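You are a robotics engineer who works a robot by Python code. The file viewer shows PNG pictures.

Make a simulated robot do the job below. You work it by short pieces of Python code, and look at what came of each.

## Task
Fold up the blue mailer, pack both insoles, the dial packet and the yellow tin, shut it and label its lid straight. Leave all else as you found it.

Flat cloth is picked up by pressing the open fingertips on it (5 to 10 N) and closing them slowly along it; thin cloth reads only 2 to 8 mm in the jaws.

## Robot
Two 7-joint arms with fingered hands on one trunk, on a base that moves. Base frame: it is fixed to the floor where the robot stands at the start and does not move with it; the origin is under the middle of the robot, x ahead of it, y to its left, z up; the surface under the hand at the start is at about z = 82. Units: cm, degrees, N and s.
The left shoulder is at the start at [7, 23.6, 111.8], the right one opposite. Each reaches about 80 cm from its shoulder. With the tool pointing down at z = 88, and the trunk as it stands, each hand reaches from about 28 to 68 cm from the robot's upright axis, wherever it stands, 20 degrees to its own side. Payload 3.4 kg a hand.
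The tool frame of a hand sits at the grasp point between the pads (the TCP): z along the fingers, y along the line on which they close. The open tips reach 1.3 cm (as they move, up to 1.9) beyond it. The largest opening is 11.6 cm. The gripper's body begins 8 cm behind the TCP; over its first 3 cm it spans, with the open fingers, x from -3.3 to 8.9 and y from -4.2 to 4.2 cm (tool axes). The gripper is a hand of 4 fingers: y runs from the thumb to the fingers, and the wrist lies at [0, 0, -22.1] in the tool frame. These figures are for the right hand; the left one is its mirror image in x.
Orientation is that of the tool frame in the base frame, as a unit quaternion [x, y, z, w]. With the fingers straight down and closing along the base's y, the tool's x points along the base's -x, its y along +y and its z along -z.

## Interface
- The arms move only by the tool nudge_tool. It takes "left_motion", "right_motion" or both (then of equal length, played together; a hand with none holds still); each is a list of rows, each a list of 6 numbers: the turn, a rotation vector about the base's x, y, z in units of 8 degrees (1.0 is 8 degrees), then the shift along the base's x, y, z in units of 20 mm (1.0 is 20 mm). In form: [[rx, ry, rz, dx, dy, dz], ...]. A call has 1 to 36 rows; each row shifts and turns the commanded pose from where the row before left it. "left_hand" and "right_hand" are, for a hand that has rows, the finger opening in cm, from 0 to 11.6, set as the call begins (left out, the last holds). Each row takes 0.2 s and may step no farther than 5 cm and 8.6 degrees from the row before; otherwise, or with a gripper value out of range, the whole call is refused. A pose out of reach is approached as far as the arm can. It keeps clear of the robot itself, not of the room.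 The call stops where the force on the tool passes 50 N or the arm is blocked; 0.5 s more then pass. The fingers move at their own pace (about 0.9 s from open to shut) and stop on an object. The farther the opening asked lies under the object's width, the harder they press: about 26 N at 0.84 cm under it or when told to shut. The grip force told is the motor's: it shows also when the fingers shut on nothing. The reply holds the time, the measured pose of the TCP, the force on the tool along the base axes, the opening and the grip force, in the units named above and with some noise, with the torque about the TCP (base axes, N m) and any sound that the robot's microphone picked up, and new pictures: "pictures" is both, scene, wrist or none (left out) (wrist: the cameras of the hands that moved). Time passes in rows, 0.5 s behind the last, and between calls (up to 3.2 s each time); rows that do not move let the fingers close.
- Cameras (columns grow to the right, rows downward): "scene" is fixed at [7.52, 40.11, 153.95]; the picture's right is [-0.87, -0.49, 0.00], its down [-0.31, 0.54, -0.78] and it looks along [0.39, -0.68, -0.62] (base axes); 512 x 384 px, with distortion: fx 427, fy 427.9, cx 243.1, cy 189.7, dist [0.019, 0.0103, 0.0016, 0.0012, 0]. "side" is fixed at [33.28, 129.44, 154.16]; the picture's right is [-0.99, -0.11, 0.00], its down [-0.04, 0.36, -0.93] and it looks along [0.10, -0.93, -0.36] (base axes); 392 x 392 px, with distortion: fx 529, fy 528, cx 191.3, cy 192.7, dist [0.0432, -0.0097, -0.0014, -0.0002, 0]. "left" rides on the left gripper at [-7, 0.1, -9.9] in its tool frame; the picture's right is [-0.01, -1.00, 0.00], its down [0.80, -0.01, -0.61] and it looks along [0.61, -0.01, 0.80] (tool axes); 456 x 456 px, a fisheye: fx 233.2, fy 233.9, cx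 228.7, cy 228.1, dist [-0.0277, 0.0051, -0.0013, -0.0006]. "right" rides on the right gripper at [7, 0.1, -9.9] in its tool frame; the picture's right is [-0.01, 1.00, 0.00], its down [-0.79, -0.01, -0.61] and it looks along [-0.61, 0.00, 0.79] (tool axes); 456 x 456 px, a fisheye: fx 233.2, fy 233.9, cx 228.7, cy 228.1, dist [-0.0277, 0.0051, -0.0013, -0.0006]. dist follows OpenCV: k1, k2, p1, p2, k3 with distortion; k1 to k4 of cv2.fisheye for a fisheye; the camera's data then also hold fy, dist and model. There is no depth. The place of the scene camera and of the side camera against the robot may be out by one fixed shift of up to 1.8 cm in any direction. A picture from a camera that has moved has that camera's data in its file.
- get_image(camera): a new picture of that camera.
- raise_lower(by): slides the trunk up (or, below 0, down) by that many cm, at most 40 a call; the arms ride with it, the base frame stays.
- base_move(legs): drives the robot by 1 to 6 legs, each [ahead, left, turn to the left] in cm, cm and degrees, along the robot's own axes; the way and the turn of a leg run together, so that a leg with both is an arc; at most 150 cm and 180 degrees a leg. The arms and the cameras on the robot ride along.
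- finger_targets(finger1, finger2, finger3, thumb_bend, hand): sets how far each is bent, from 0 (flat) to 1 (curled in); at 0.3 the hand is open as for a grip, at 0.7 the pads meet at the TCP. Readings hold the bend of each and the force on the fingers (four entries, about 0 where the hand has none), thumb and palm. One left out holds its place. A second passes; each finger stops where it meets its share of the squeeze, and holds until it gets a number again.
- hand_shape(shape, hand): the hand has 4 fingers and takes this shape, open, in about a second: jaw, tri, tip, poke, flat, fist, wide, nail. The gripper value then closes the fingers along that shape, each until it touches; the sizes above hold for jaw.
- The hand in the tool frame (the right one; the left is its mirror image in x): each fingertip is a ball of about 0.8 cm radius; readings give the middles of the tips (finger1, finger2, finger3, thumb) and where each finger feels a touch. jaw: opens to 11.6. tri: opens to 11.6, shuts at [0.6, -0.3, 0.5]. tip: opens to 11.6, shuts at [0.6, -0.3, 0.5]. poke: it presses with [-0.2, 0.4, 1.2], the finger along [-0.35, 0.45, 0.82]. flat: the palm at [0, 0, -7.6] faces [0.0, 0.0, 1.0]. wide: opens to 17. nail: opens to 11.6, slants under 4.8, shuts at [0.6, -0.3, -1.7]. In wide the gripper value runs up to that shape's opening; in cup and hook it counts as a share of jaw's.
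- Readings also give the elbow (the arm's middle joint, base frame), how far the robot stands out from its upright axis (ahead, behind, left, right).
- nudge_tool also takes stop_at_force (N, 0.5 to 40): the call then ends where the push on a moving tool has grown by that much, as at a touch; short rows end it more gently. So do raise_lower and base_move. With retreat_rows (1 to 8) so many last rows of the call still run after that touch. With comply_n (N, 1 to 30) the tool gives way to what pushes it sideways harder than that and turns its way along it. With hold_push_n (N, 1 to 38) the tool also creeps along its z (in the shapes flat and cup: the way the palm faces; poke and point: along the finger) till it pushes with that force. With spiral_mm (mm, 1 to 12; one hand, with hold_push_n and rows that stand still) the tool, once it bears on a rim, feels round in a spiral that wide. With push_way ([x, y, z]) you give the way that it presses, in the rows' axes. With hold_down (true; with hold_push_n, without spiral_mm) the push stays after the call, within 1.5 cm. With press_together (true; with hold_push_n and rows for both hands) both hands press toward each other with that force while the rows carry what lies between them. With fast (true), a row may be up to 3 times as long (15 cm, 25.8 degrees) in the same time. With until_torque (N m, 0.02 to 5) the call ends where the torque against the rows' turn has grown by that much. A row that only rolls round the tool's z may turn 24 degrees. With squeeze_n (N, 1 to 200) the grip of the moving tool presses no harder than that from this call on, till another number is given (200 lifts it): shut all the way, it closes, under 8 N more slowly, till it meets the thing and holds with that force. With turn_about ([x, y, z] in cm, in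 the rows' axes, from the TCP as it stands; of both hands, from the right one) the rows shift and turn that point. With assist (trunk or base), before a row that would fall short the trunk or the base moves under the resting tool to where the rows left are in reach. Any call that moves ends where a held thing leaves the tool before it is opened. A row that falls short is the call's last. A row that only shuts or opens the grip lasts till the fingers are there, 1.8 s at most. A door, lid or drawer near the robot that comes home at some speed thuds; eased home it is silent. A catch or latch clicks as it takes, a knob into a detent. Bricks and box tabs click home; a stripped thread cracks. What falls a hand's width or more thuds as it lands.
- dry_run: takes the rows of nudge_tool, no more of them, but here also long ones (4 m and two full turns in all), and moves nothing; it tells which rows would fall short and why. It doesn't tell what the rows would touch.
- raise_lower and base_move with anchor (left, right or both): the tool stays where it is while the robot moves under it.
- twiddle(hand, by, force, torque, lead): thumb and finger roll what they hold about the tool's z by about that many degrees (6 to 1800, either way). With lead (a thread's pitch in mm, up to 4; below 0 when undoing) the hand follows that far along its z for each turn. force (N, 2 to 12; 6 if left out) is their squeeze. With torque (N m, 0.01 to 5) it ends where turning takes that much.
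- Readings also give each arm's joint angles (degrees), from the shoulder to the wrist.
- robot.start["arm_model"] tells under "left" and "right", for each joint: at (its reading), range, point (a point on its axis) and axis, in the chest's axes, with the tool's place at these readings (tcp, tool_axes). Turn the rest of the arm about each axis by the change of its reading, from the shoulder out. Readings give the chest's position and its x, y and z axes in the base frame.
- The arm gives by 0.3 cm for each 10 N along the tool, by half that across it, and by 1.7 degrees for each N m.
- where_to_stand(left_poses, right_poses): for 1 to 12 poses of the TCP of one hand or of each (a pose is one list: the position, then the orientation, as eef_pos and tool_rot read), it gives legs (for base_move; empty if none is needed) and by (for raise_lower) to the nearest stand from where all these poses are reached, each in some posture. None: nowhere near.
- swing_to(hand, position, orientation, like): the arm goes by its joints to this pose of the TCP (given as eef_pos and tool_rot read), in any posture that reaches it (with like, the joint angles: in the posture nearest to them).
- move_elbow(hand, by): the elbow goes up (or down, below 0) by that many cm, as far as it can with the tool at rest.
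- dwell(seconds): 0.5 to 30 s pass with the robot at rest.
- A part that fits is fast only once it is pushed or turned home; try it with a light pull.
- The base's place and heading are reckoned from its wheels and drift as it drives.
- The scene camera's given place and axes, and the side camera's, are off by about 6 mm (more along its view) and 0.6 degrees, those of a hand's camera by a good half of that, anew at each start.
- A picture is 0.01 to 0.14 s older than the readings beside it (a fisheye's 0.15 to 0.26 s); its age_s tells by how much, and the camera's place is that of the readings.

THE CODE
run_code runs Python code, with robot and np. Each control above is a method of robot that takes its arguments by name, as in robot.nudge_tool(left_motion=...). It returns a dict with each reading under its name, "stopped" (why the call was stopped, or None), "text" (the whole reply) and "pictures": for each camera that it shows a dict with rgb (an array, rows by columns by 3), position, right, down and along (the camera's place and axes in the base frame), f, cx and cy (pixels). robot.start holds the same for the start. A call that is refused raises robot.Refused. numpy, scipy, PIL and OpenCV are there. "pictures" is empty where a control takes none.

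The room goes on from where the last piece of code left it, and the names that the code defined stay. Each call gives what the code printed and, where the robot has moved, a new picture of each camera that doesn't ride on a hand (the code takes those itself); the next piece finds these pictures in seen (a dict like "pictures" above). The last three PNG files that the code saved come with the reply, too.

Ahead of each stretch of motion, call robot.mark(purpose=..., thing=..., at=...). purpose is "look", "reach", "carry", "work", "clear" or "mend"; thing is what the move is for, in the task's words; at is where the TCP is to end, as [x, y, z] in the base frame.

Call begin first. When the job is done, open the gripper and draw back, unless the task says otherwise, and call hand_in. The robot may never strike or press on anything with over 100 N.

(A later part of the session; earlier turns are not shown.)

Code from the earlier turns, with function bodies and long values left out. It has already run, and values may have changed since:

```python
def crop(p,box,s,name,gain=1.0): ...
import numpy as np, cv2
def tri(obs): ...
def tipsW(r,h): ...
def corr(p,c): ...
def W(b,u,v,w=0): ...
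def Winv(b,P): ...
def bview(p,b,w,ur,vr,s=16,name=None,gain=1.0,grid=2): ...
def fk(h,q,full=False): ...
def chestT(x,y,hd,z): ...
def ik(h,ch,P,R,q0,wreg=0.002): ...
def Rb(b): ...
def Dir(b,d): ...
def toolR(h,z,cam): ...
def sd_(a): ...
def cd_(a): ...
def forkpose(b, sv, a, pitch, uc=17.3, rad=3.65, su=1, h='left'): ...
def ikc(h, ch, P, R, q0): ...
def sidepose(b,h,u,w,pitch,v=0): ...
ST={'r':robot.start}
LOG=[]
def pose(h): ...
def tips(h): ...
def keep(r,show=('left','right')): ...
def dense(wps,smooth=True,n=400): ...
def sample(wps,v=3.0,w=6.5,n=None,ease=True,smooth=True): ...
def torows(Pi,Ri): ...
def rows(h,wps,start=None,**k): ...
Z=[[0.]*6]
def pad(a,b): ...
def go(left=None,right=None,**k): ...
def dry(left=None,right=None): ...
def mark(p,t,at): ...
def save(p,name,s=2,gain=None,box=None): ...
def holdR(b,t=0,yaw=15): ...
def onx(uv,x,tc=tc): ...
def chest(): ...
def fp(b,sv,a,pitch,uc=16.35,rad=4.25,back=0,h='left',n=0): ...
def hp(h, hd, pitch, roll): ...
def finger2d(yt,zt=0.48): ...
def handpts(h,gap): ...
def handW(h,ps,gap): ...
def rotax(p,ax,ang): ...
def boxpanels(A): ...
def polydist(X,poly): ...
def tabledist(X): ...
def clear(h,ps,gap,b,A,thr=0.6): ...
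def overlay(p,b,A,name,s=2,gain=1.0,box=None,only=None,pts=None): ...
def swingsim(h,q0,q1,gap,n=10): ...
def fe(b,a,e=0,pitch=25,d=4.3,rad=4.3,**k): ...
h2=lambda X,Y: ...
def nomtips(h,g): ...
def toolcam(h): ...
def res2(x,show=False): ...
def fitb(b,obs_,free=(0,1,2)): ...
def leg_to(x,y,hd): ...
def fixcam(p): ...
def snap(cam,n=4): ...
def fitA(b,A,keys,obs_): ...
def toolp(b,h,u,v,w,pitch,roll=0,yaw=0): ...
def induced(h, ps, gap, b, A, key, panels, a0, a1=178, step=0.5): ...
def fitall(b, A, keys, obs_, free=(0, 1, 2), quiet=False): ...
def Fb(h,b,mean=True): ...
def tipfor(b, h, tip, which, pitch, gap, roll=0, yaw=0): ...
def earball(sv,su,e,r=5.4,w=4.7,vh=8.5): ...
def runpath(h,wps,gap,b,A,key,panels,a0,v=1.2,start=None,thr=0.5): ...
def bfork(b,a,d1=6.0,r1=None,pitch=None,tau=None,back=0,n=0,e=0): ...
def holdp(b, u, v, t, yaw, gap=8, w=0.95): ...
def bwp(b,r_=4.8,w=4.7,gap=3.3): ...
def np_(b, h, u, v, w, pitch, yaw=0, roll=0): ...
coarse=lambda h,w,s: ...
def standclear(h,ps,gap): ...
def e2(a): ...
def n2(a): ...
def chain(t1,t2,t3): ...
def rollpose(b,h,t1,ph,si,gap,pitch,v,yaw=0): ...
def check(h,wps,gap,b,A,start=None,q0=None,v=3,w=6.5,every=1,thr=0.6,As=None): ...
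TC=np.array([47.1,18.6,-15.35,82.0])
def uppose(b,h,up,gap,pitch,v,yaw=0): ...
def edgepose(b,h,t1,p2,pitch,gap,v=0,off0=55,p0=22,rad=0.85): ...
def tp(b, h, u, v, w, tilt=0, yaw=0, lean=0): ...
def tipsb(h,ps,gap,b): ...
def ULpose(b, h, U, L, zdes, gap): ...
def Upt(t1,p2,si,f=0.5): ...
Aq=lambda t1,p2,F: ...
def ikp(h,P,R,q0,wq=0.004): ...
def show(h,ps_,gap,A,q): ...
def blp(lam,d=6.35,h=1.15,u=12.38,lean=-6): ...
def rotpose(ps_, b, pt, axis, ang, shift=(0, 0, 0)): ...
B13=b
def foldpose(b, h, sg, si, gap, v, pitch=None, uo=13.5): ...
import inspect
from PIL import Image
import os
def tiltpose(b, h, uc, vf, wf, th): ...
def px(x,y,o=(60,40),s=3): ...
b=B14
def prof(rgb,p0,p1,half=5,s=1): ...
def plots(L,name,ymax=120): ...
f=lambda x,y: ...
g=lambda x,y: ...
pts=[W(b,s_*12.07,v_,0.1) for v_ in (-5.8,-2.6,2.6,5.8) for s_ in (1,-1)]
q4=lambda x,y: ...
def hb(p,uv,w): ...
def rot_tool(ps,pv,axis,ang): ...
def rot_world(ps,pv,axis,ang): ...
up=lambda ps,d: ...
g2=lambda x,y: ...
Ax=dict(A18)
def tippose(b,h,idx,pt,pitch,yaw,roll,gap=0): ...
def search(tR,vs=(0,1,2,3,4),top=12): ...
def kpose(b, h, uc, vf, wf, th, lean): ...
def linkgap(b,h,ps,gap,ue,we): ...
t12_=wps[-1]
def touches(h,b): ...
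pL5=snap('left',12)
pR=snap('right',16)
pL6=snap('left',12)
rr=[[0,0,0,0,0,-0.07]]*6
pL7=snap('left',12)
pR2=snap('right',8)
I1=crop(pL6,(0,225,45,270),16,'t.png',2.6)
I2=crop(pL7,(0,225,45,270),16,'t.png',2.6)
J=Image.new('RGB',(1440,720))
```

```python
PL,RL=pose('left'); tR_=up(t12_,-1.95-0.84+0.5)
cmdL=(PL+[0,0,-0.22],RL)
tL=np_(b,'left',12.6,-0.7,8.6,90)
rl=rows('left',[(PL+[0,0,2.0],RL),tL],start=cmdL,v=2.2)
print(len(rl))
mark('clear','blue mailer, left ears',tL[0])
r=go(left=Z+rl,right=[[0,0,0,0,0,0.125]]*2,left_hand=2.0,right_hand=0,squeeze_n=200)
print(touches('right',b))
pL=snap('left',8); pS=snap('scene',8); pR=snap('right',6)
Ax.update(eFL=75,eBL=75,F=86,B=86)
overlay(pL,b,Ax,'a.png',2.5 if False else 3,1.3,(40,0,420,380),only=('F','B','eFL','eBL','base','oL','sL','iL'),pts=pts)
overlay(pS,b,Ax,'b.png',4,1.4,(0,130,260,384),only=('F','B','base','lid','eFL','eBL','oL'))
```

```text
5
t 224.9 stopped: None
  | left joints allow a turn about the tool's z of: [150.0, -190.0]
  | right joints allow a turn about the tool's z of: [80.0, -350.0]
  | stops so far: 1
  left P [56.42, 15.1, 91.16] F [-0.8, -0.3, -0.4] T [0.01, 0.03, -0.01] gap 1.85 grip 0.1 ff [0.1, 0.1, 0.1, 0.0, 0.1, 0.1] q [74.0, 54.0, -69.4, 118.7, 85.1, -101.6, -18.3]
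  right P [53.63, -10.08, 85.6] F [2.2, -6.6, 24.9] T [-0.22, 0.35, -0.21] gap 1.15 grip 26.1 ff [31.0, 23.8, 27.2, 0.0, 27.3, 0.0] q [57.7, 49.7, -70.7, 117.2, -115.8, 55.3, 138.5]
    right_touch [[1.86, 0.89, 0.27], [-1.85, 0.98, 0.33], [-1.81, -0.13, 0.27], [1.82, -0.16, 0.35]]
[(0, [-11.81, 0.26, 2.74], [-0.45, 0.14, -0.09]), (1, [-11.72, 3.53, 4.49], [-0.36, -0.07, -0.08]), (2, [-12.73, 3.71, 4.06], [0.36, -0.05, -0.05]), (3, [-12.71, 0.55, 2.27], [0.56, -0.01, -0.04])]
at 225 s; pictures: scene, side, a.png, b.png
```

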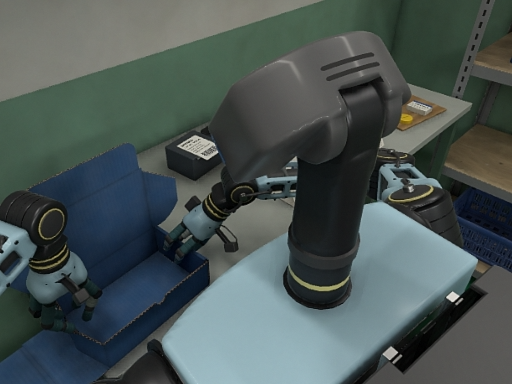

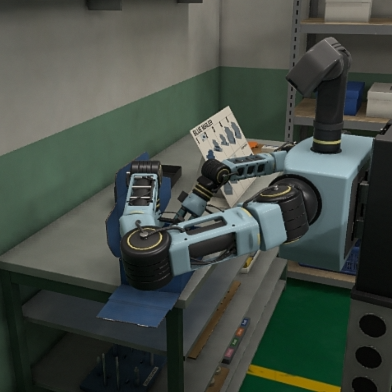

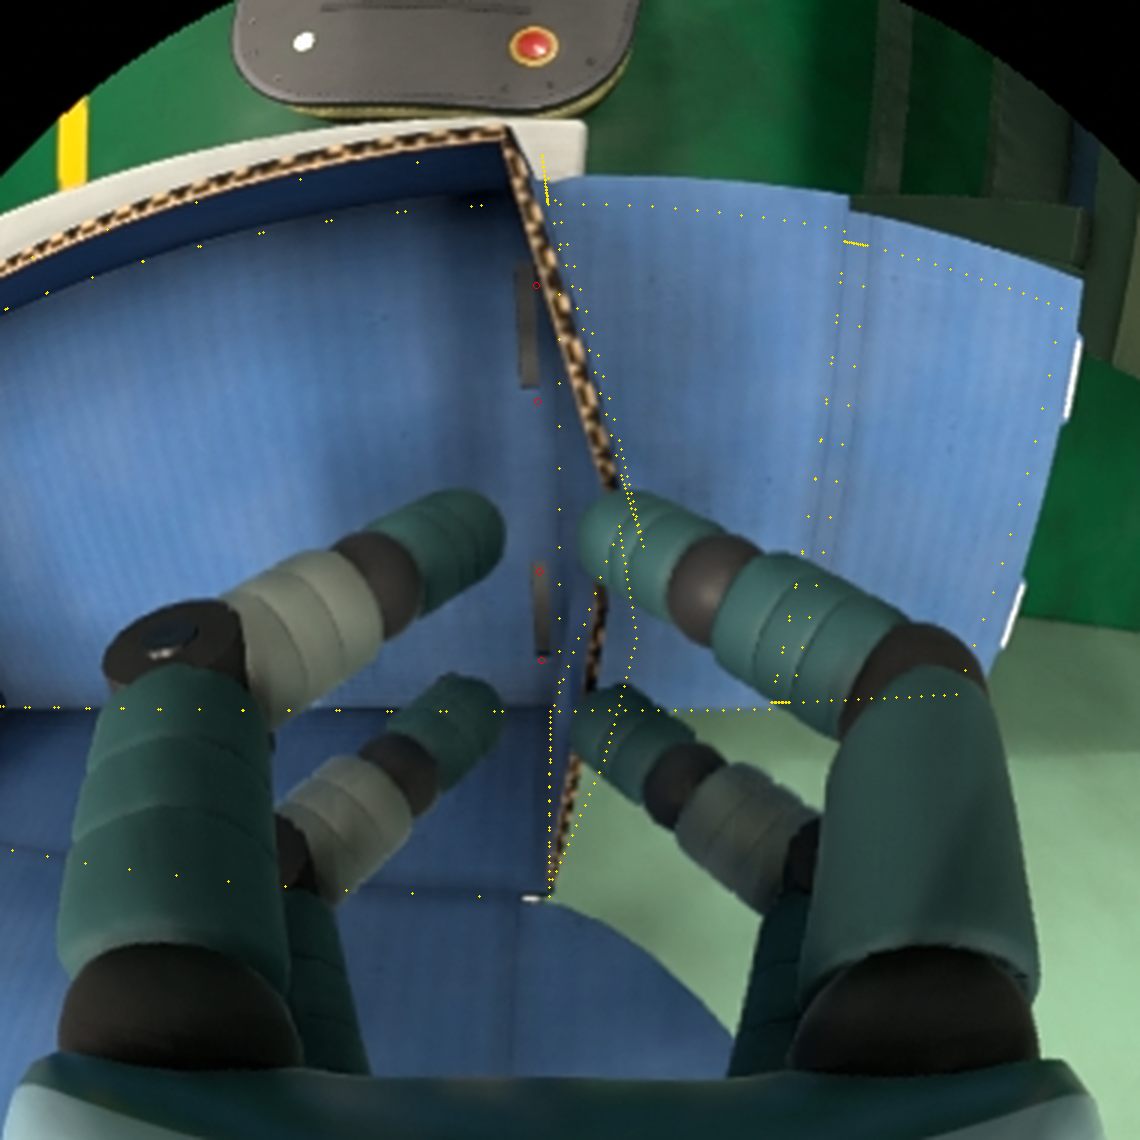

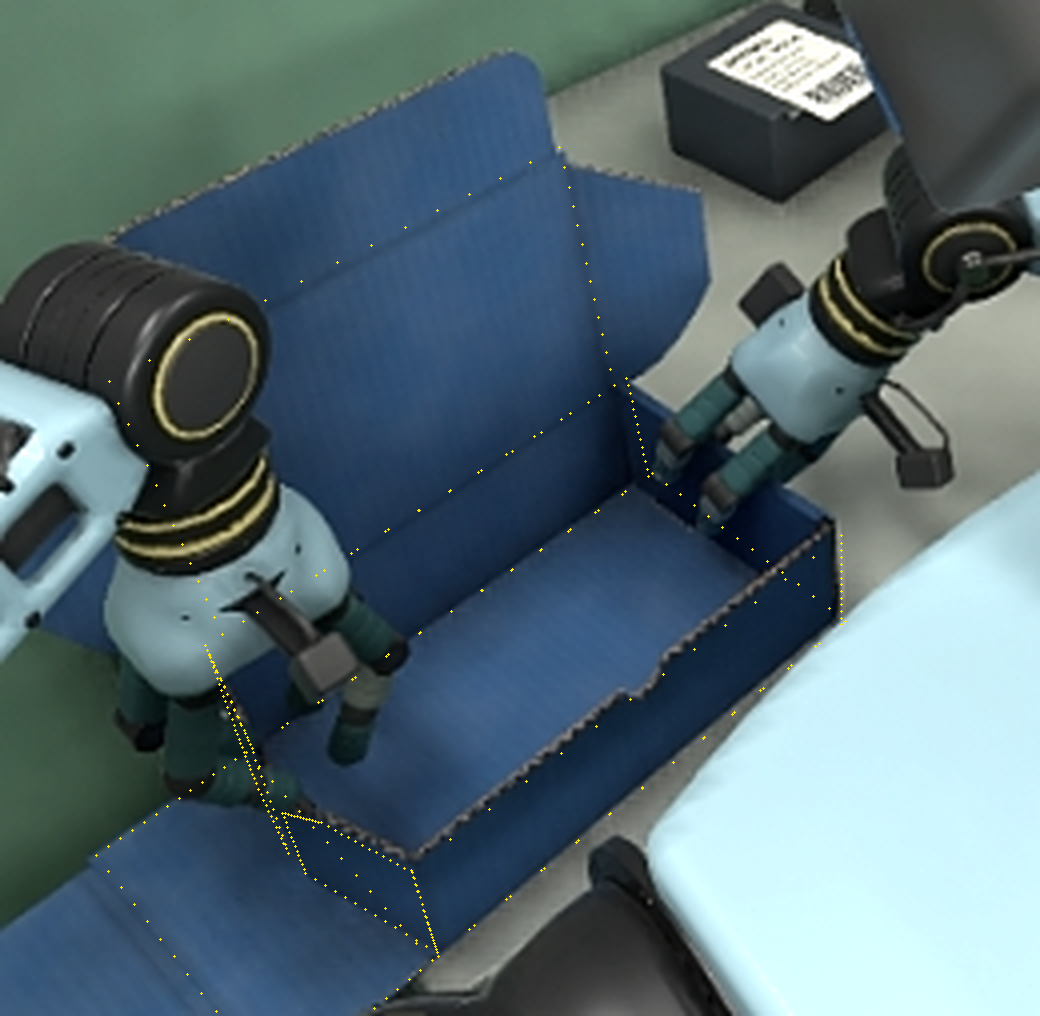

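```python
q3=lambda x,y:(40+x/3-.5,y/3-.5)
for nm,pp,w in (('slotF front',(525,265),.1),('slotF rear',(530,388),.1),('slotB front',(539,563),.1),('slotB rear',(543,656),.1),('flap F',(600,176),.1),('flap F corner',(848,196),.1),('strip F',(850,211),.1),('inner F corner',(1082,280),.1),('flap B',(780,708),.1),('Fb',(500,191),.1),('Fb',(100,272),.1),('Bb',(500,706),.1),('Bb',(30,706),.1),('Ft',(500,140),7.2),('Ft',(200,195),7.2),('Ft',(0,278),7.2),('FL ear',(610,485),6.2),('BL ear',(601,595),5.5),('table corner',(586,122),-0.1)):
    print(nm,hb(pL,q3(*pp),w))
```

```text
slotF front [11.78 -6.35  0.1 ]
slotF rear [11.87 -2.99  0.1 ]
slotB front [12.06  2.3   0.1 ]
slotB rear [12.13  5.64  0.1 ]
flap F [13.62 -8.78  0.1 ]
flap F corner [20.08 -9.02  0.1 ]
strip F [20.16 -8.6   0.1 ]
inner F corner [28.47 -8.58  0.1 ]
flap B [20.43  7.85  0.1 ]
Fb [11.17 -8.38  0.1 ]
Fb [-0.57 -8.08  0.1 ]
Bb [10.64  7.69  0.1 ]
Bb [-10.24   7.84   0.1 ]
Ft [11.72 -8.79  7.2 ]
Ft [ 6.74 -8.62  7.2 ]
Ft [ 1.9  -8.37  7.2 ]
FL ear [13.57 -2.5   6.2 ]
BL ear [13.53  0.29  5.5 ]
table corner [ 13.27 -10.31  -0.1 ]
at 225 s; pictures: none, as the robot has not moved
```

```python
import re
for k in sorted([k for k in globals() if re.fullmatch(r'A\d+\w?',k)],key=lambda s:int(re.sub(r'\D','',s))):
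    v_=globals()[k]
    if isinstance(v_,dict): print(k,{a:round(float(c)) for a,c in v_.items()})
print(Winv(b,np.array([47.1,18.6,82])).round(2),Winv(b,pL['position']).round(2))
o_=W(b,-0.1,-0.05,0); B15=np.array([o_[0],o_[1],b[2]+1.3,b[3]])
for L_ in LOG:
    if 'left_eef_pos' in L_ and L_['clock']<170:
        print(L_['clock'],'L',Winv(B13,np.array(L_['left_eef_pos'])).round(1),L_['left_finger_gap'],'R',Winv(B13,np.array(L_['right_eef_pos'])).round(1),L_['right_finger_gap'],np.round(L_['right_force'],0))
```

```text
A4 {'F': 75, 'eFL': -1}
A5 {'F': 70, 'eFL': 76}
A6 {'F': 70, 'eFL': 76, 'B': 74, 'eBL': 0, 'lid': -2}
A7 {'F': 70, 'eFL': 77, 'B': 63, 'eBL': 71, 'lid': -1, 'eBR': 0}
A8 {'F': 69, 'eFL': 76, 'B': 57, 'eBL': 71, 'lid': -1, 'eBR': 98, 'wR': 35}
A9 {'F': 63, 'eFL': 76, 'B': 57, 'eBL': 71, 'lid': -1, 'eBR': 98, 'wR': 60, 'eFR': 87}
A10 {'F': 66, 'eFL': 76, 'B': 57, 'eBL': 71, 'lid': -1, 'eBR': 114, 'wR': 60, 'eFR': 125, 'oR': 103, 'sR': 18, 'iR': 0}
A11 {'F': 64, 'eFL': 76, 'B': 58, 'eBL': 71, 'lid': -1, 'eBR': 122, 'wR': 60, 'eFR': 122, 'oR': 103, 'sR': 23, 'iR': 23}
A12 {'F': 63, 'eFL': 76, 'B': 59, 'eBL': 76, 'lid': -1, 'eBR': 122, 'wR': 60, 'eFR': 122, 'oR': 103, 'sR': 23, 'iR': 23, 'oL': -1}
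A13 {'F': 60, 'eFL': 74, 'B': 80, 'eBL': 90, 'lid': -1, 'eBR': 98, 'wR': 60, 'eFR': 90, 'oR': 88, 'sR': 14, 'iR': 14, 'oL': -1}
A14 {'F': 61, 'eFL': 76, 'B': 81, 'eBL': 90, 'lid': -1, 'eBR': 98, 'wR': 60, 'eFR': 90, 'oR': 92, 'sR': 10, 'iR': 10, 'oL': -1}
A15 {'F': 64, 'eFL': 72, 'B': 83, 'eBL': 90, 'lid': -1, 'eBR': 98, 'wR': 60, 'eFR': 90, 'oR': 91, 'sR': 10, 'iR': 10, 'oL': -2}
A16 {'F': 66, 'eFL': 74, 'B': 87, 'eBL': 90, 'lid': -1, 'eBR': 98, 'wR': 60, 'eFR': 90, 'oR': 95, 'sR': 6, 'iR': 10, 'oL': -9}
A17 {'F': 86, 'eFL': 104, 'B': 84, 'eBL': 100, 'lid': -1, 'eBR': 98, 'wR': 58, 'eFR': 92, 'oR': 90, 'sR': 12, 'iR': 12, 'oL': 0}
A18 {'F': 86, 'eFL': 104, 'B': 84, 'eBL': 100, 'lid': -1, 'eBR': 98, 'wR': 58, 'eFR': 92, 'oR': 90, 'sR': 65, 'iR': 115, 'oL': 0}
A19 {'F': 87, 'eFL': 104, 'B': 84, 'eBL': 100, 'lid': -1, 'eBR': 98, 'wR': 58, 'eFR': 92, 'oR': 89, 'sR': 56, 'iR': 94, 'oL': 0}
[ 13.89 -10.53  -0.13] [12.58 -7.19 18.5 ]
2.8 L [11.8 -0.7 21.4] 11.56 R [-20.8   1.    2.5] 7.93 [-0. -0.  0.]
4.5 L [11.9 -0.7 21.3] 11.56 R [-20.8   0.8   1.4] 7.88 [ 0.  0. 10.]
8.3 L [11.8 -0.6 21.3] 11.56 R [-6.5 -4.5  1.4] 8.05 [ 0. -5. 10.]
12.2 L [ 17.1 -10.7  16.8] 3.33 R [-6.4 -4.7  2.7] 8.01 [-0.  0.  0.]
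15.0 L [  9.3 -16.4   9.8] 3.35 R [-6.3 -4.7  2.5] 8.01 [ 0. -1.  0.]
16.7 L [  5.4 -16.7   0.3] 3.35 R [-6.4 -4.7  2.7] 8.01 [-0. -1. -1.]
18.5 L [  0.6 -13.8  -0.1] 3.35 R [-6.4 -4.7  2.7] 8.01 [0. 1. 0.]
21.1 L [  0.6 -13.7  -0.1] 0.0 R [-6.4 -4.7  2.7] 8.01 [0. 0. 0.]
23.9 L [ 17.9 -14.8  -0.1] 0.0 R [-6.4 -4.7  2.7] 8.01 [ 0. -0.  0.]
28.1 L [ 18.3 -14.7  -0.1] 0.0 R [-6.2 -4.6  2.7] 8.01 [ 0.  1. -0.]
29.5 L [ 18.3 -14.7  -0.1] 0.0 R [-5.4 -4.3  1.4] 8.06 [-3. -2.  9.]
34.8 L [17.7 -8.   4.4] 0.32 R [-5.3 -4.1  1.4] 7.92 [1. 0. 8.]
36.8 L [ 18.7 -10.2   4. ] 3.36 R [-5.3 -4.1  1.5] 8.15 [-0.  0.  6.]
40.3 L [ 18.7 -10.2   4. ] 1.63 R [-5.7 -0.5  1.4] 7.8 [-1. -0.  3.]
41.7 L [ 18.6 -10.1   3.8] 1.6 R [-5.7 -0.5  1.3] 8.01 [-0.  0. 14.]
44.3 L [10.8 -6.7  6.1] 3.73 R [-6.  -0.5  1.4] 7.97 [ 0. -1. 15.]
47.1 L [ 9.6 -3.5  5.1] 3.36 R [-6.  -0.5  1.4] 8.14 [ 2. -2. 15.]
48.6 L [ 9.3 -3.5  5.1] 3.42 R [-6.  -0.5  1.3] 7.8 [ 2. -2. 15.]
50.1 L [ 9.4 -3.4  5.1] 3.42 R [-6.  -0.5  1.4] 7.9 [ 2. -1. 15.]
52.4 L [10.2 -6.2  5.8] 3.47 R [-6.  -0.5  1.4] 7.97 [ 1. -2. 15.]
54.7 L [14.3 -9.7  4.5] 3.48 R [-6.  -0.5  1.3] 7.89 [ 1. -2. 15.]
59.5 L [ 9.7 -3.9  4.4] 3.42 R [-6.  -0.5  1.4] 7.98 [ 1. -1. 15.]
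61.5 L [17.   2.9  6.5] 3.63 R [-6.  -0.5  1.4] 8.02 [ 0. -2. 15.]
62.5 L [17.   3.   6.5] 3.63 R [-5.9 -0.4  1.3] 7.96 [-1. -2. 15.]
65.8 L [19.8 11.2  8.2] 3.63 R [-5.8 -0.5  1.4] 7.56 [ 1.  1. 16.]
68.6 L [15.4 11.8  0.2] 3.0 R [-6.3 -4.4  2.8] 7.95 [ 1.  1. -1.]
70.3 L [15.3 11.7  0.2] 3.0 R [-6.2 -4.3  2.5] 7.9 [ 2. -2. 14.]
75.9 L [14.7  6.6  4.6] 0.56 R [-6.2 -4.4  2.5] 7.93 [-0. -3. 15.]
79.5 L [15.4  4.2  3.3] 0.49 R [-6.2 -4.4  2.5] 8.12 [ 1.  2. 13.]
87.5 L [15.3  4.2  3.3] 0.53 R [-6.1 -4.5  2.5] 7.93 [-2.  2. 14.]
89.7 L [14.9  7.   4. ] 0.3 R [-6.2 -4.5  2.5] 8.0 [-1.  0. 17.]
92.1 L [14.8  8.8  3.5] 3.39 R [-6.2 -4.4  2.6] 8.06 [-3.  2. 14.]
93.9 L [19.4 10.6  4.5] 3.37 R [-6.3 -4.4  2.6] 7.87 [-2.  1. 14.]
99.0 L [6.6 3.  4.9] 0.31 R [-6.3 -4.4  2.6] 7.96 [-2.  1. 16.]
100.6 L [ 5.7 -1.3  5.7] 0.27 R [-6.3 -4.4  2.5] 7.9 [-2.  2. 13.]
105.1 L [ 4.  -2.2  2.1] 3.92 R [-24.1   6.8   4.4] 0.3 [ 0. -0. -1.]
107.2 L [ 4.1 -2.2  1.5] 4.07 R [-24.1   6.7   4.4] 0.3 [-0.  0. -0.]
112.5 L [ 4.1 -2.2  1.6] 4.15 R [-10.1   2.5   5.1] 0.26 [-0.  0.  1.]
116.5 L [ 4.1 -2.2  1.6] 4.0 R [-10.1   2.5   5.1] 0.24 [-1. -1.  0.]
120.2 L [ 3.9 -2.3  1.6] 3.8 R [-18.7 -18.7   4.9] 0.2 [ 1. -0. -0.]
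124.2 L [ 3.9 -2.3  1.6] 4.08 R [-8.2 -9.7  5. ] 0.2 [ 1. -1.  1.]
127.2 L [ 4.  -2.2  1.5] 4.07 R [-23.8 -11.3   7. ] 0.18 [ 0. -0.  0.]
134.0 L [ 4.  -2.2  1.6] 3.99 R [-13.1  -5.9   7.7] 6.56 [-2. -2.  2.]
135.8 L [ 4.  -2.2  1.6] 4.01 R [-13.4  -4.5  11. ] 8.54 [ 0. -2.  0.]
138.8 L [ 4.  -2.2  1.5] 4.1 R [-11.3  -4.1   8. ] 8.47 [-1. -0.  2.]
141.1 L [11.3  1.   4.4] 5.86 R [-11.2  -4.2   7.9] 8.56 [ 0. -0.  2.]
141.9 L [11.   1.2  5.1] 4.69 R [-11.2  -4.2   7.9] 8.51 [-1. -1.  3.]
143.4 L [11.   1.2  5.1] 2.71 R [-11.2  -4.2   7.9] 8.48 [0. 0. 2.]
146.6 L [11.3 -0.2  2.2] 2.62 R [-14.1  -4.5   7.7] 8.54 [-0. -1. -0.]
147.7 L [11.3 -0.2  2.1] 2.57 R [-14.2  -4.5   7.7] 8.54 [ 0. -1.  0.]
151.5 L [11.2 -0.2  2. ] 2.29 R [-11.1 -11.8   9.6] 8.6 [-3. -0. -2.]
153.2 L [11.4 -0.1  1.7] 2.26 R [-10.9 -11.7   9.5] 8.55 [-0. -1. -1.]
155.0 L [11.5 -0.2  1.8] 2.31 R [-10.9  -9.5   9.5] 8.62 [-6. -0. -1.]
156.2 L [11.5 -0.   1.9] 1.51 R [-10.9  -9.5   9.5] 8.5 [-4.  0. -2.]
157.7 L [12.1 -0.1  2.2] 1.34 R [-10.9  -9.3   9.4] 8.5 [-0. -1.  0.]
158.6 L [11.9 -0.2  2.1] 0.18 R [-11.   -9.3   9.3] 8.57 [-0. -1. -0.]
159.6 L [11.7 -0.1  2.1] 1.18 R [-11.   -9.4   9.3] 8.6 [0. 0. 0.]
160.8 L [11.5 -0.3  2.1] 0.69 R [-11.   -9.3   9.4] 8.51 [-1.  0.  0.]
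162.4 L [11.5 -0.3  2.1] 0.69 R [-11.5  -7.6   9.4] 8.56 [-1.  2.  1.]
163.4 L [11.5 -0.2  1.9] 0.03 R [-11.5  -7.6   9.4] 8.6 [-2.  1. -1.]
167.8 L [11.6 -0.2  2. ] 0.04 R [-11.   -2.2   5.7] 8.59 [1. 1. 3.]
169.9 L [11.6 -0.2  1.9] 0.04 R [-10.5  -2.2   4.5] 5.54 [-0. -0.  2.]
at 225 s; pictures: none, as the robot has not moved
```

```python
b=B15
Ax.update(F=89,B=87,eFL=77,eBL=80,oL=0)
def leadpose(b,h,u,v,w,pitch,gap,yaw=0):
    su=1 if h=='left' else -1
    D=gap/2+0.8; return np_(b,h,u+su*D*sd_(pitch),v,w-D*cd_(pitch),pitch,yaw)
w1=leadpose(b,'left',14.2,-0.1,8.3,76,2.0); w2=leadpose(b,'left',15.6,0,6.0,62,2.0); w3=leadpose(b,'left',14.3,0,4.5,55,2.0); w4=leadpose(b,'left',10.4,0,4.4,52,2.0)
r1,q=check('left',[w1,w2,w3,w4],2.0,b,Ax,start=tL,v=2.2,w=7.5)
w5=leadpose(b,'left',16,0,5.2,46,2.0); w6=leadpose(b,'left',21,0,8.0,38,2.0)
r2,q=check('left',[w5,w6],2.0,b,Ax,start=w4,q0=q,v=3,w=7)
dry(left=r1+r2)
```

```text
[12.7 -0.4  9.1] [] oth 16.9 q [ 90.  56. -87. 118.  91. -92. -18.] e 0.0 0.0 elb [ 41. -12.  30.]
[13.7 -0.3  9. ] [] oth 18.2 q [ 89.  60. -87. 119.  92. -89. -21.] e 0.0 0.0 elb [ 43. -13.  30.]
[15.5 -0.1  8.6] [] oth 20.3 q [ 87.  69. -86. 121.  95. -83. -28.] e 0.0 0.0 elb [ 45. -16.  29.]
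[16.5 -0.1  7.9] [] oth 21.9 q [ 84.  75. -86. 121.  98. -75. -35.] e 0.0 0.0 elb [ 47. -19.  29.]
[17.3 -0.   6.3] [] oth 23.1 q [ 81.  81. -87. 121. 102. -67. -43.] e 0.0 0.0 elb [ 48. -21.  29.]
[17.   0.   4.6] ['eFL:dist 0.42'] oth 23.2 q [ 78.  83. -89. 119. 107. -59. -51.] e 0.0 0.0 elb [ 49. -22.  28.]
[15.2  0.   3.8] ['eFL:dist -0.67', 'eBL:dist -0.93'] oth 21.9 q [ 75.  82. -90. 118. 110. -54. -54.] e 0.0 0.0 elb [ 48. -22.  28.]
[13.2 -0.   3.7] ['eFL:tip -0.39', 'eBL:tip -0.07'] oth 19.9 q [ 75.  79. -90. 118. 109. -52. -52.] e 0.0 0.0 elb [ 48. -21.  28.]
[12.1  0.   3.7] ['eFL:dist -0.75', 'eBL:tip -0.70'] oth 18.9 q [ 75.  78. -90. 118. 109. -51. -50.] e 0.0 0.0 elb [ 48. -20.  27.]
[12.1  0.   3.7] ['eFL:dist -0.75', 'eBL:tip -0.70'] oth 18.9 q [ 75.  78. -90. 118. 109. -51. -50.] e 0.0 0.0 elb [ 48. -20.  27.]
[13.5 -0.   3.7] ['eFL:tip -0.10', 'eBL:tip 0.23'] oth 20.4 q [ 74.  80. -90. 118. 113. -51. -55.] e 0.0 0.0 elb [ 48. -21.  28.]
[16.3  0.   4. ] ['eFL:tip -0.09', 'eBL:tip 0.22'] oth 23.2 q [ 73.  85. -90. 116. 120. -51. -66.] e 0.0 0.0 elb [ 49. -23.  28.]
[19.   0.   4.7] [] oth 25.9 q [ 72.  89. -90. 113. 129. -53. -76.] e 0.0 0.0 elb [ 50. -25.  29.]
[21.4  0.   6. ] [] oth 28.3 q [ 73.  92. -90. 110. 137. -57. -84.] e 0.0 0.0 elb [ 50. -27.  29.]
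[22.5  0.   6.9] [] oth 29.5 q [ 75.  94. -92. 109. 140. -59. -87.] e 0.0 0.0 elb [ 50. -27.  29.]
dry [13] every row is in reach
left fingertips at the last pose, as now bent (base frame): [[56.5, 23.8, 90.0], [60.2, 23.0, 90.0], [60.6, 25.1, 87.5], [56.9, 25.9, 87.4]]
at 225 s; pictures: scene, side
```

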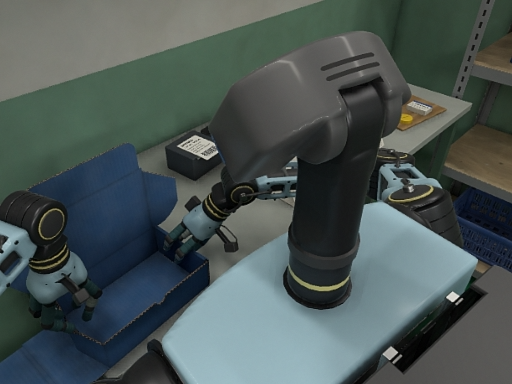

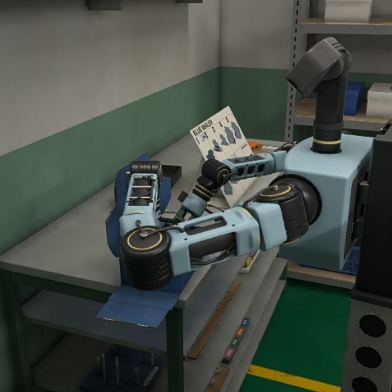

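```python
def Uloc(t1,p2,si):
    c2,c3,a=chain(t1,p2/2,p2/2); return c3+si*e2(a)+0.9*n2(a)
VL=-0.8
def stage(b,VL,p0=28,yaw=0):
    U=lambda up_,p,y=0:uppose(b,'left',up_,8.5,p,VL,y)
    under=[U((17.8,6.5),p0+4,yaw),U((17.6,1.0),p0,yaw),U((16.2,-2.4),p0,yaw),U((13.0,-2.6),p0,yaw)]
    rise=[U(Uloc(5,4,5)+[0,-0.6],p0,yaw),U(Uloc(25,20,5),p0,yaw),U(Uloc(50,22,5),p0,yaw*.7),U(Uloc(72,22,5),p0+2,yaw*.4),U(Uloc(90.5,22,5),p0+5)]
    curl=[U(Uloc(90.5,45,4.8),39),U(Uloc(90.5,68,4.6),45),U(Uloc(90.5,90,4.4),51)]
    return under,rise,curl
kL=kpose(b,'left',12.3,-2.4,3.0,8,30)
for p0,yaw in ((28,0),(28,20),(38,15)):
    under,rise,curl=stage(b,VL,p0,yaw)
    seq=[w2,w4,w6]+under+rise+curl+[kL]
    st=tL; rr=[]
    for w_ in seq: rr+=rows('left',[w_],start=st,n=1); st=w_
    print(p0,yaw); dry(left=rr)
    q=np.array(ST['r']['left_joint angles'])
    for w_ in seq:
        q,ep,er,el=ikc('left',chest(),w_[0],w_[1],q); wr=w_[0]-22.1*w_[1][:,2]
        print('  ',Winv(b,w_[0]).round(1),q.round(0),round(ep,1),'elb',Winv(TC,el).round(0),'wrist',Winv(TC,wr).round(0))
```

```text
28 0
dry [16] every row is in reach
left fingertips at the last pose, as now bent (base frame): [[53.9, 13.9, 85.9], [57.6, 13.1, 86.4], [58.3, 15.9, 84.9], [54.7, 16.8, 84.3]]
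   [17.4 -0.   5.6] [ 63.  82. -71. 120. 103. -66. -47.] 0.0 elb [ 33. -15.  28.] wrist [14.  9. 25.]
   [12.1  0.   3.7] [ 59.  77. -72. 118. 106. -54. -49.] 0.0 elb [ 33. -13.  26.] wrist [12.  9. 21.]
   [22.5  0.   6.9] [ 63.  94. -80. 109. 141. -59. -88.] 0.0 elb [ 35. -20.  30.] wrist [26.  8. 21.]
   [33.5 -0.8  2.5] [  88.   94. -116.   86.  154.  -74. -114.] 0.0 elb [ 35. -20.  29.] wrist [39.  6. 14.]
   [33.  -0.8 -3.2] [ -12.   75.  -14.   76.  146.  -78. -116.] 0.0 elb [ 34. -20.  22.] wrist [39.  6.  7.]
   [31.6 -0.8 -6.6] [  -6.   68.  -17.   72.  139.  -78. -116.] 0.0 elb [ 32. -20.  19.] wrist [38.  7.  4.]
   [28.4 -0.8 -6.8] [  -7.   68.  -18.   78.  138.  -73. -113.] 0.0 elb [ 32. -20.  19.] wrist [34.  7.  4.]
   [28.6 -0.8 -4.2] [ -13.   71.  -10.   83.  139.  -73. -110.] 0.0 elb [ 33. -20.  20.] wrist [35.  7.  6.]
   [26.9 -0.8  2.2] [-29.  72.  13.  95. 138. -73. -99.] 0.0 elb [ 34. -22.  22.] wrist [33.  7. 13.]
   [23.  -0.8  6.6] [-32.  73.  20. 105. 136. -69. -89.] 0.0 elb [ 34. -22.  22.] wrist [29.  7. 17.]
   [18.5 -0.8  8.7] [-30.  78.  18. 113. 136. -61. -81.] 0.0 elb [ 34. -21.  24.] wrist [24.  8. 20.]
   [14.5 -0.8  9.1] [ -8.  78.  -1. 117. 127. -57. -70.] 0.0 elb [ 34. -19.  24.] wrist [19.  8. 21.]
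   [13.1 -0.8  8.5] [  4.  74. -11. 120. 115. -60. -59.] 0.0 elb [ 33. -18.  22.] wrist [17.  8. 23.]
   [12.1 -0.8  7.3] [ 13.  71. -18. 121. 105. -65. -50.] 0.0 elb [ 32. -16.  21.] wrist [14.  8. 23.]
   [11.9 -0.8  6. ] [ 19.  68. -23. 122.  96. -69. -44.] 0.0 elb [ 32. -15.  20.] wrist [12.  8. 23.]
   [12.5 -0.6  3.7] [ 19.  68. -27. 127.  81. -69. -39.] 0.0 elb [ 32. -15.  20.] wrist [10.  6. 23.]
28 20
dry [16] left hand would fall short: row 6, 7 (row 6: joint 3, 5 at its end (1 is at the shoulder); short by 3.0 cm and 0.0 degrees; another posture of the arm reaches the last pose; with assist the robot looks for a place from which the rows are in reach)
left fingertips at the last pose, as now bent (base frame): [[53.9, 13.9, 85.9], [57.6, 13.1, 86.4], [58.3, 15.9, 84.9], [54.7, 16.8, 84.3]]
   [17.4 -0.   5.6] [ 63.  82. -71. 120. 103. -66. -47.] 0.0 elb [ 33. -15.  28.] wrist [14.  9. 25.]
   [12.1  0.   3.7] [ 59.  77. -72. 118. 106. -54. -49.] 0.0 elb [ 33. -13.  26.] wrist [12.  9. 21.]
   [22.5  0.   6.9] [ 63.  94. -80. 109. 141. -59. -88.] 0.0 elb [ 35. -20.  30.] wrist [26.  8. 21.]
   [33.5 -0.9  2.5] [ 102.  110. -126.  102.  146.  -57.  -99.] 0.0 elb [ 35. -28.  27.] wrist [37.  0. 14.]
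   [33.  -0.9 -3.2] [ 108.  102. -146.   92.  164.  -54. -119.] 0.0 elb [ 35. -24.  26.] wrist [37. -0.  7.]
   [31.6 -0.9 -6.6] [ 105.  101. -147.   96.  164.  -48. -120.] 1.7 elb [ 35. -24.  27.] wrist [36. -0.  4.]
   [28.4 -0.9 -6.8] [ 104.  100. -147.  101.  164.  -42. -119.] 1.9 elb [ 35. -23.  27.] wrist [33.  0.  4.]
   [28.6 -0.9 -4.2] [ 107.  101. -147.  100.  164.  -45. -118.] 0.5 elb [ 35. -23.  27.] wrist [33.  0.  6.]
   [26.9 -0.9  2.2] [ 103.  108. -131.  110.  150.  -46. -100.] 0.0 elb [ 35. -27.  27.] wrist [31.  0. 13.]
   [23.  -0.9  6.6] [ 104.  106. -125.  116.  145.  -49.  -90.] 0.0 elb [ 35. -26.  27.] wrist [28.  2. 17.]
   [18.5 -0.9  8.7] [ 105.   99. -123.  119.  141.  -48.  -82.] 0.0 elb [ 35. -22.  28.] wrist [24.  5. 20.]
   [14.5 -0.8  9.1] [ 105.   89. -121.  117.  141.  -49.  -80.] 0.0 elb [ 34. -18.  29.] wrist [19.  8. 21.]
   [13.1 -0.8  8.5] [ 106.   85. -121.  120.  132.  -47.  -69.] 0.0 elb [ 34. -16.  30.] wrist [17.  8. 23.]
   [12.1 -0.8  7.3] [ 108.   82. -122.  121.  124.  -46.  -60.] 0.0 elb [ 33. -14.  30.] wrist [14.  8. 23.]
   [11.9 -0.8  6. ] [ 108.   78. -122.  122.  116.  -47.  -52.] 0.0 elb [ 33. -13.  31.] wrist [12.  8. 23.]
   [12.5 -0.6  3.7] [ 107.   77. -122.  127.   95.  -46.  -38.] 0.0 elb [ 33. -13.  31.] wrist [10.  6. 23.]
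38 15
dry [16] every row is in reach
left fingertips at the last pose, as now bent (base frame): [[53.9, 13.9, 85.9], [57.6, 13.1, 86.4], [58.3, 15.9, 84.9], [54.7, 16.8, 84.4]]
   [17.4 -0.   5.6] [ 63.  82. -71. 120. 103. -66. -47.] 0.0 elb [ 33. -15.  28.] wrist [14.  9. 25.]
   [12.1  0.   3.7] [ 59.  77. -72. 118. 106. -54. -49.] 0.0 elb [ 33. -13.  26.] wrist [12.  9. 21.]
   [22.5  0.   6.9] [ 63.  94. -80. 109. 141. -59. -88.] 0.0 elb [ 35. -20.  30.] wrist [26.  8. 21.]
   [34.2 -0.9  3.1] [  79.  106. -103.  103.  142.  -58.  -94.] 0.0 elb [ 35. -26.  30.] wrist [36.  2. 18.]
   [33.7 -0.9 -2.7] [  92.  100. -126.   95.  151.  -54. -108.] 0.0 elb [ 35. -23.  28.] wrist [37.  2. 11.]
   [32.3 -0.9 -6.1] [  83.   94. -126.   93.  160.  -48. -116.] 0.0 elb [ 35. -20.  28.] wrist [35.  2.  8.]
   [29.1 -0.9 -6.3] [  81.   93. -124.   98.  159.  -43. -114.] 0.0 elb [ 35. -20.  28.] wrist [32.  2.  7.]
   [29.3 -0.9 -3.7] [  88.   97. -125.  101.  151.  -45. -106.] 0.0 elb [ 35. -22.  28.] wrist [32.  2. 10.]
   [27.6 -0.9  2.8] [  90.  105. -115.  111.  139.  -50.  -89.] 0.0 elb [ 35. -25.  29.] wrist [30.  2. 17.]
   [23.7 -0.9  7.1] [  92.  103. -108.  117.  135.  -53.  -79.] 0.0 elb [ 35. -24.  29.] wrist [27.  4. 21.]
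   [19.2 -0.8  9.3] [  93.   97. -105.  120.  130.  -53.  -69.] 0.0 elb [ 35. -21.  29.] wrist [22.  6. 24.]
   [15.2 -0.8  9.7] [  95.   88. -104.  120.  127.  -54.  -64.] 0.0 elb [ 34. -17.  29.] wrist [18.  8. 25.]
   [13.1 -0.8  8.5] [  92.   86. -106.  120.  131.  -48.  -68.] 0.0 elb [ 34. -16.  29.] wrist [17.  8. 23.]
   [12.1 -0.8  7.3] [  93.   82. -106.  121.  121.  -48.  -58.] 0.0 elb [ 33. -15.  29.] wrist [14.  8. 23.]
   [11.9 -0.8  6. ] [  95.   79. -107.  122.  113.  -50.  -50.] 0.0 elb [ 33. -13.  30.] wrist [12.  8. 23.]
   [12.5 -0.6  3.7] [  95.   79. -110.  127.   93.  -48.  -37.] 0.0 elb [ 33. -13.  30.] wrist [10.  6. 23.]
at 225 s; pictures: scene, side
```

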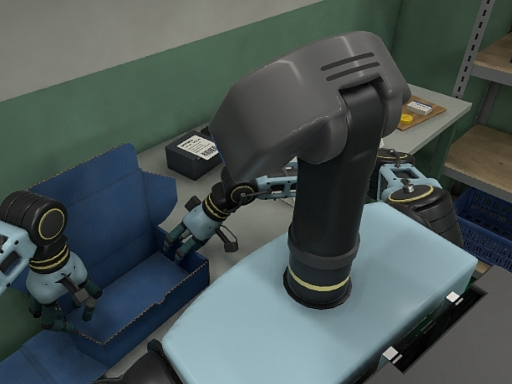

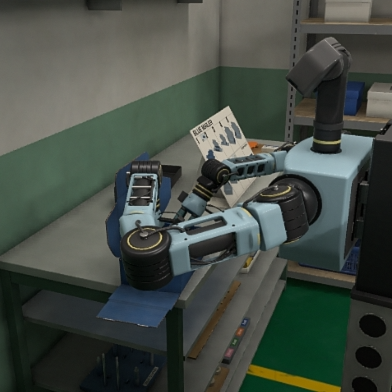

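```python
w5=leadpose(b,'left',15.5,0,5.0,47,2.0,-3); w6=leadpose(b,'left',21,-0.3,7.8,39,2.0,-8)
r1=rows('left',[w1,w2,w3,w4],start=tL,v=2.2,w=7.5); r2=rows('left',[w5,w6],start=w4,v=3,w=7)
d_=dry(left=r1+Z+r2)
if 'every row' in d_['text']:
    mark('work','blue mailer, left ears',w4[0])
    r=go(left=r1+Z+r2)
    pL=snap('left',8); pS=snap('scene',8)
    Ax.update(eFL=90,eBL=90)
    overlay(pL,b,Ax,'a.png',3,1.3,(0,0,400,400),only=('F','B','eFL','eBL','base','oL','sL','iL','wL'),pts=pts)
    overlay(pS,b,Ax,'b.png',4,1.4,(0,130,260,384),only=('F','B','base','lid','eFL','eBL','oL','wL'))
```

```text
dry [14] every row is in reach
left fingertips at the last pose, as now bent (base frame): [[56.1, 24.2, 89.7], [59.6, 22.9, 89.8], [60.4, 24.9, 87.3], [56.8, 26.2, 87.3]]
t 228.4 stopped: None
  | left joints allow a turn about the tool's z of: [80.0, -260.0]
  | stops so far: 1
  left P [58.55, 24.92, 88.59] F [0.5, 0.5, 0.3] T [0.0, 0.01, 0.02] gap 2.01 grip 0.0 ff [0.1, 0.1, 0.1, 0.0, 0.0, 0.1] q [46.2, 90.0, -62.5, 104.9, 139.2, -66.3, -91.3]
  right P [53.7, -9.86, 85.64] F [1.1, -6.7, 24.4] T [-0.23, 0.35, -0.12] gap 1.16 grip 26.5 ff [30.1, 24.8, 27.2, 0.0, 28.0, 0.1] q [57.7, 49.7, -70.8, 117.1, -115.7, 55.2, 138.2]
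    right_touch [[1.82, 0.85, 0.19], [-1.96, 0.74, 0.37], [-1.77, -0.13, 0.33], [1.78, -0.16, 0.3]]
at 228 s; pictures: scene, side, a.png, b.png
```

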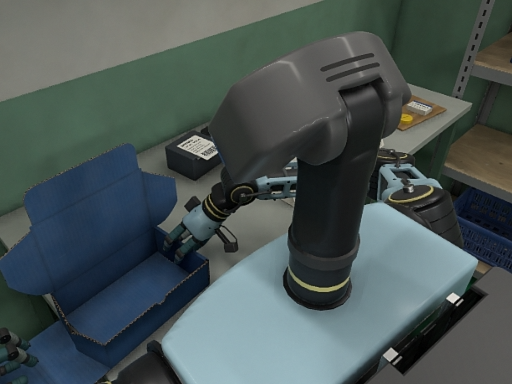

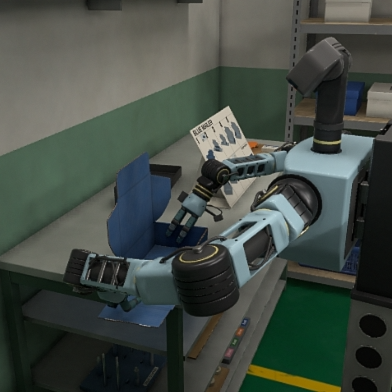

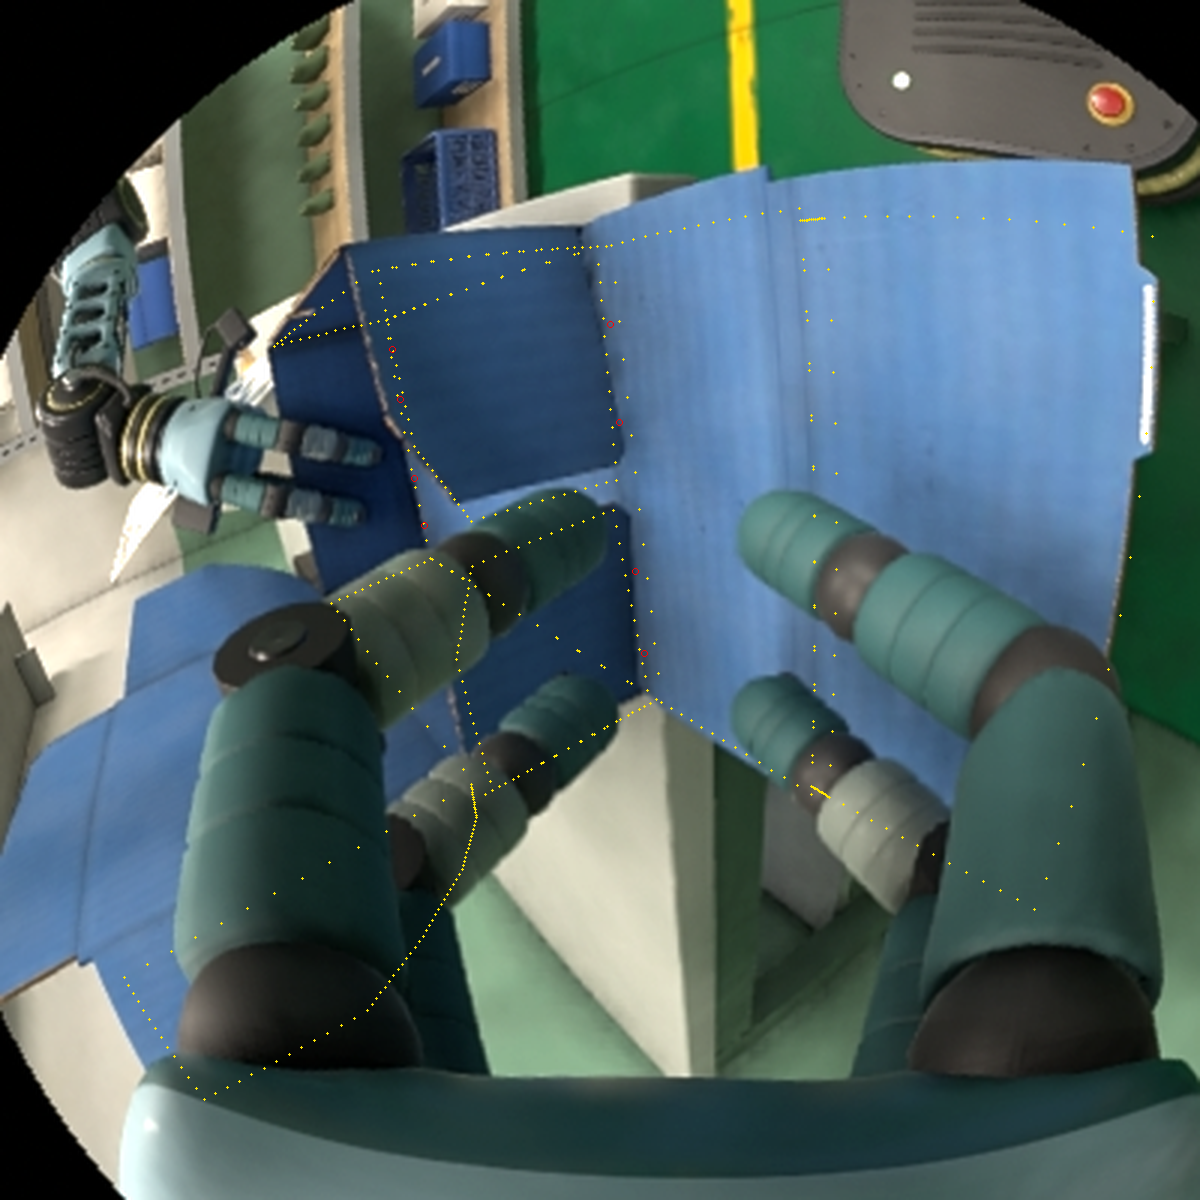

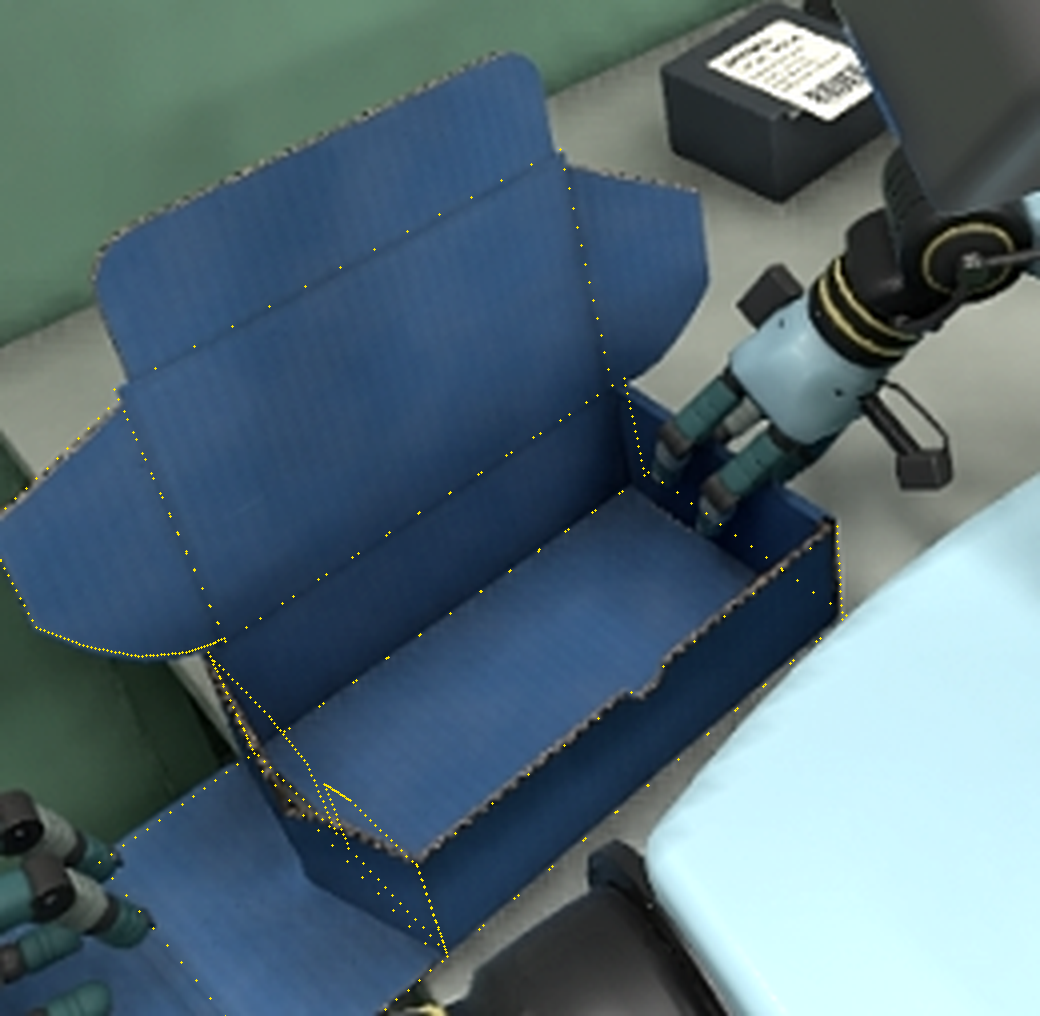

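```python
qL=lambda x,y:(x/3-.5,y/3-.5); qS=lambda x,y:(x/4-.5,130+y/4-.5)
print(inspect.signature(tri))
crop(pS,(45,280,125,375),11,'a.png',1.8); crop(pL,(100,60,240,270),6,'b.png',1.6)
pD=snap('side',8); crop(pD,(80,140,220,340),6,'c.png',1.5)
```

```text
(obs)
at 228 s; pictures: a.png, b.png, c.png
```

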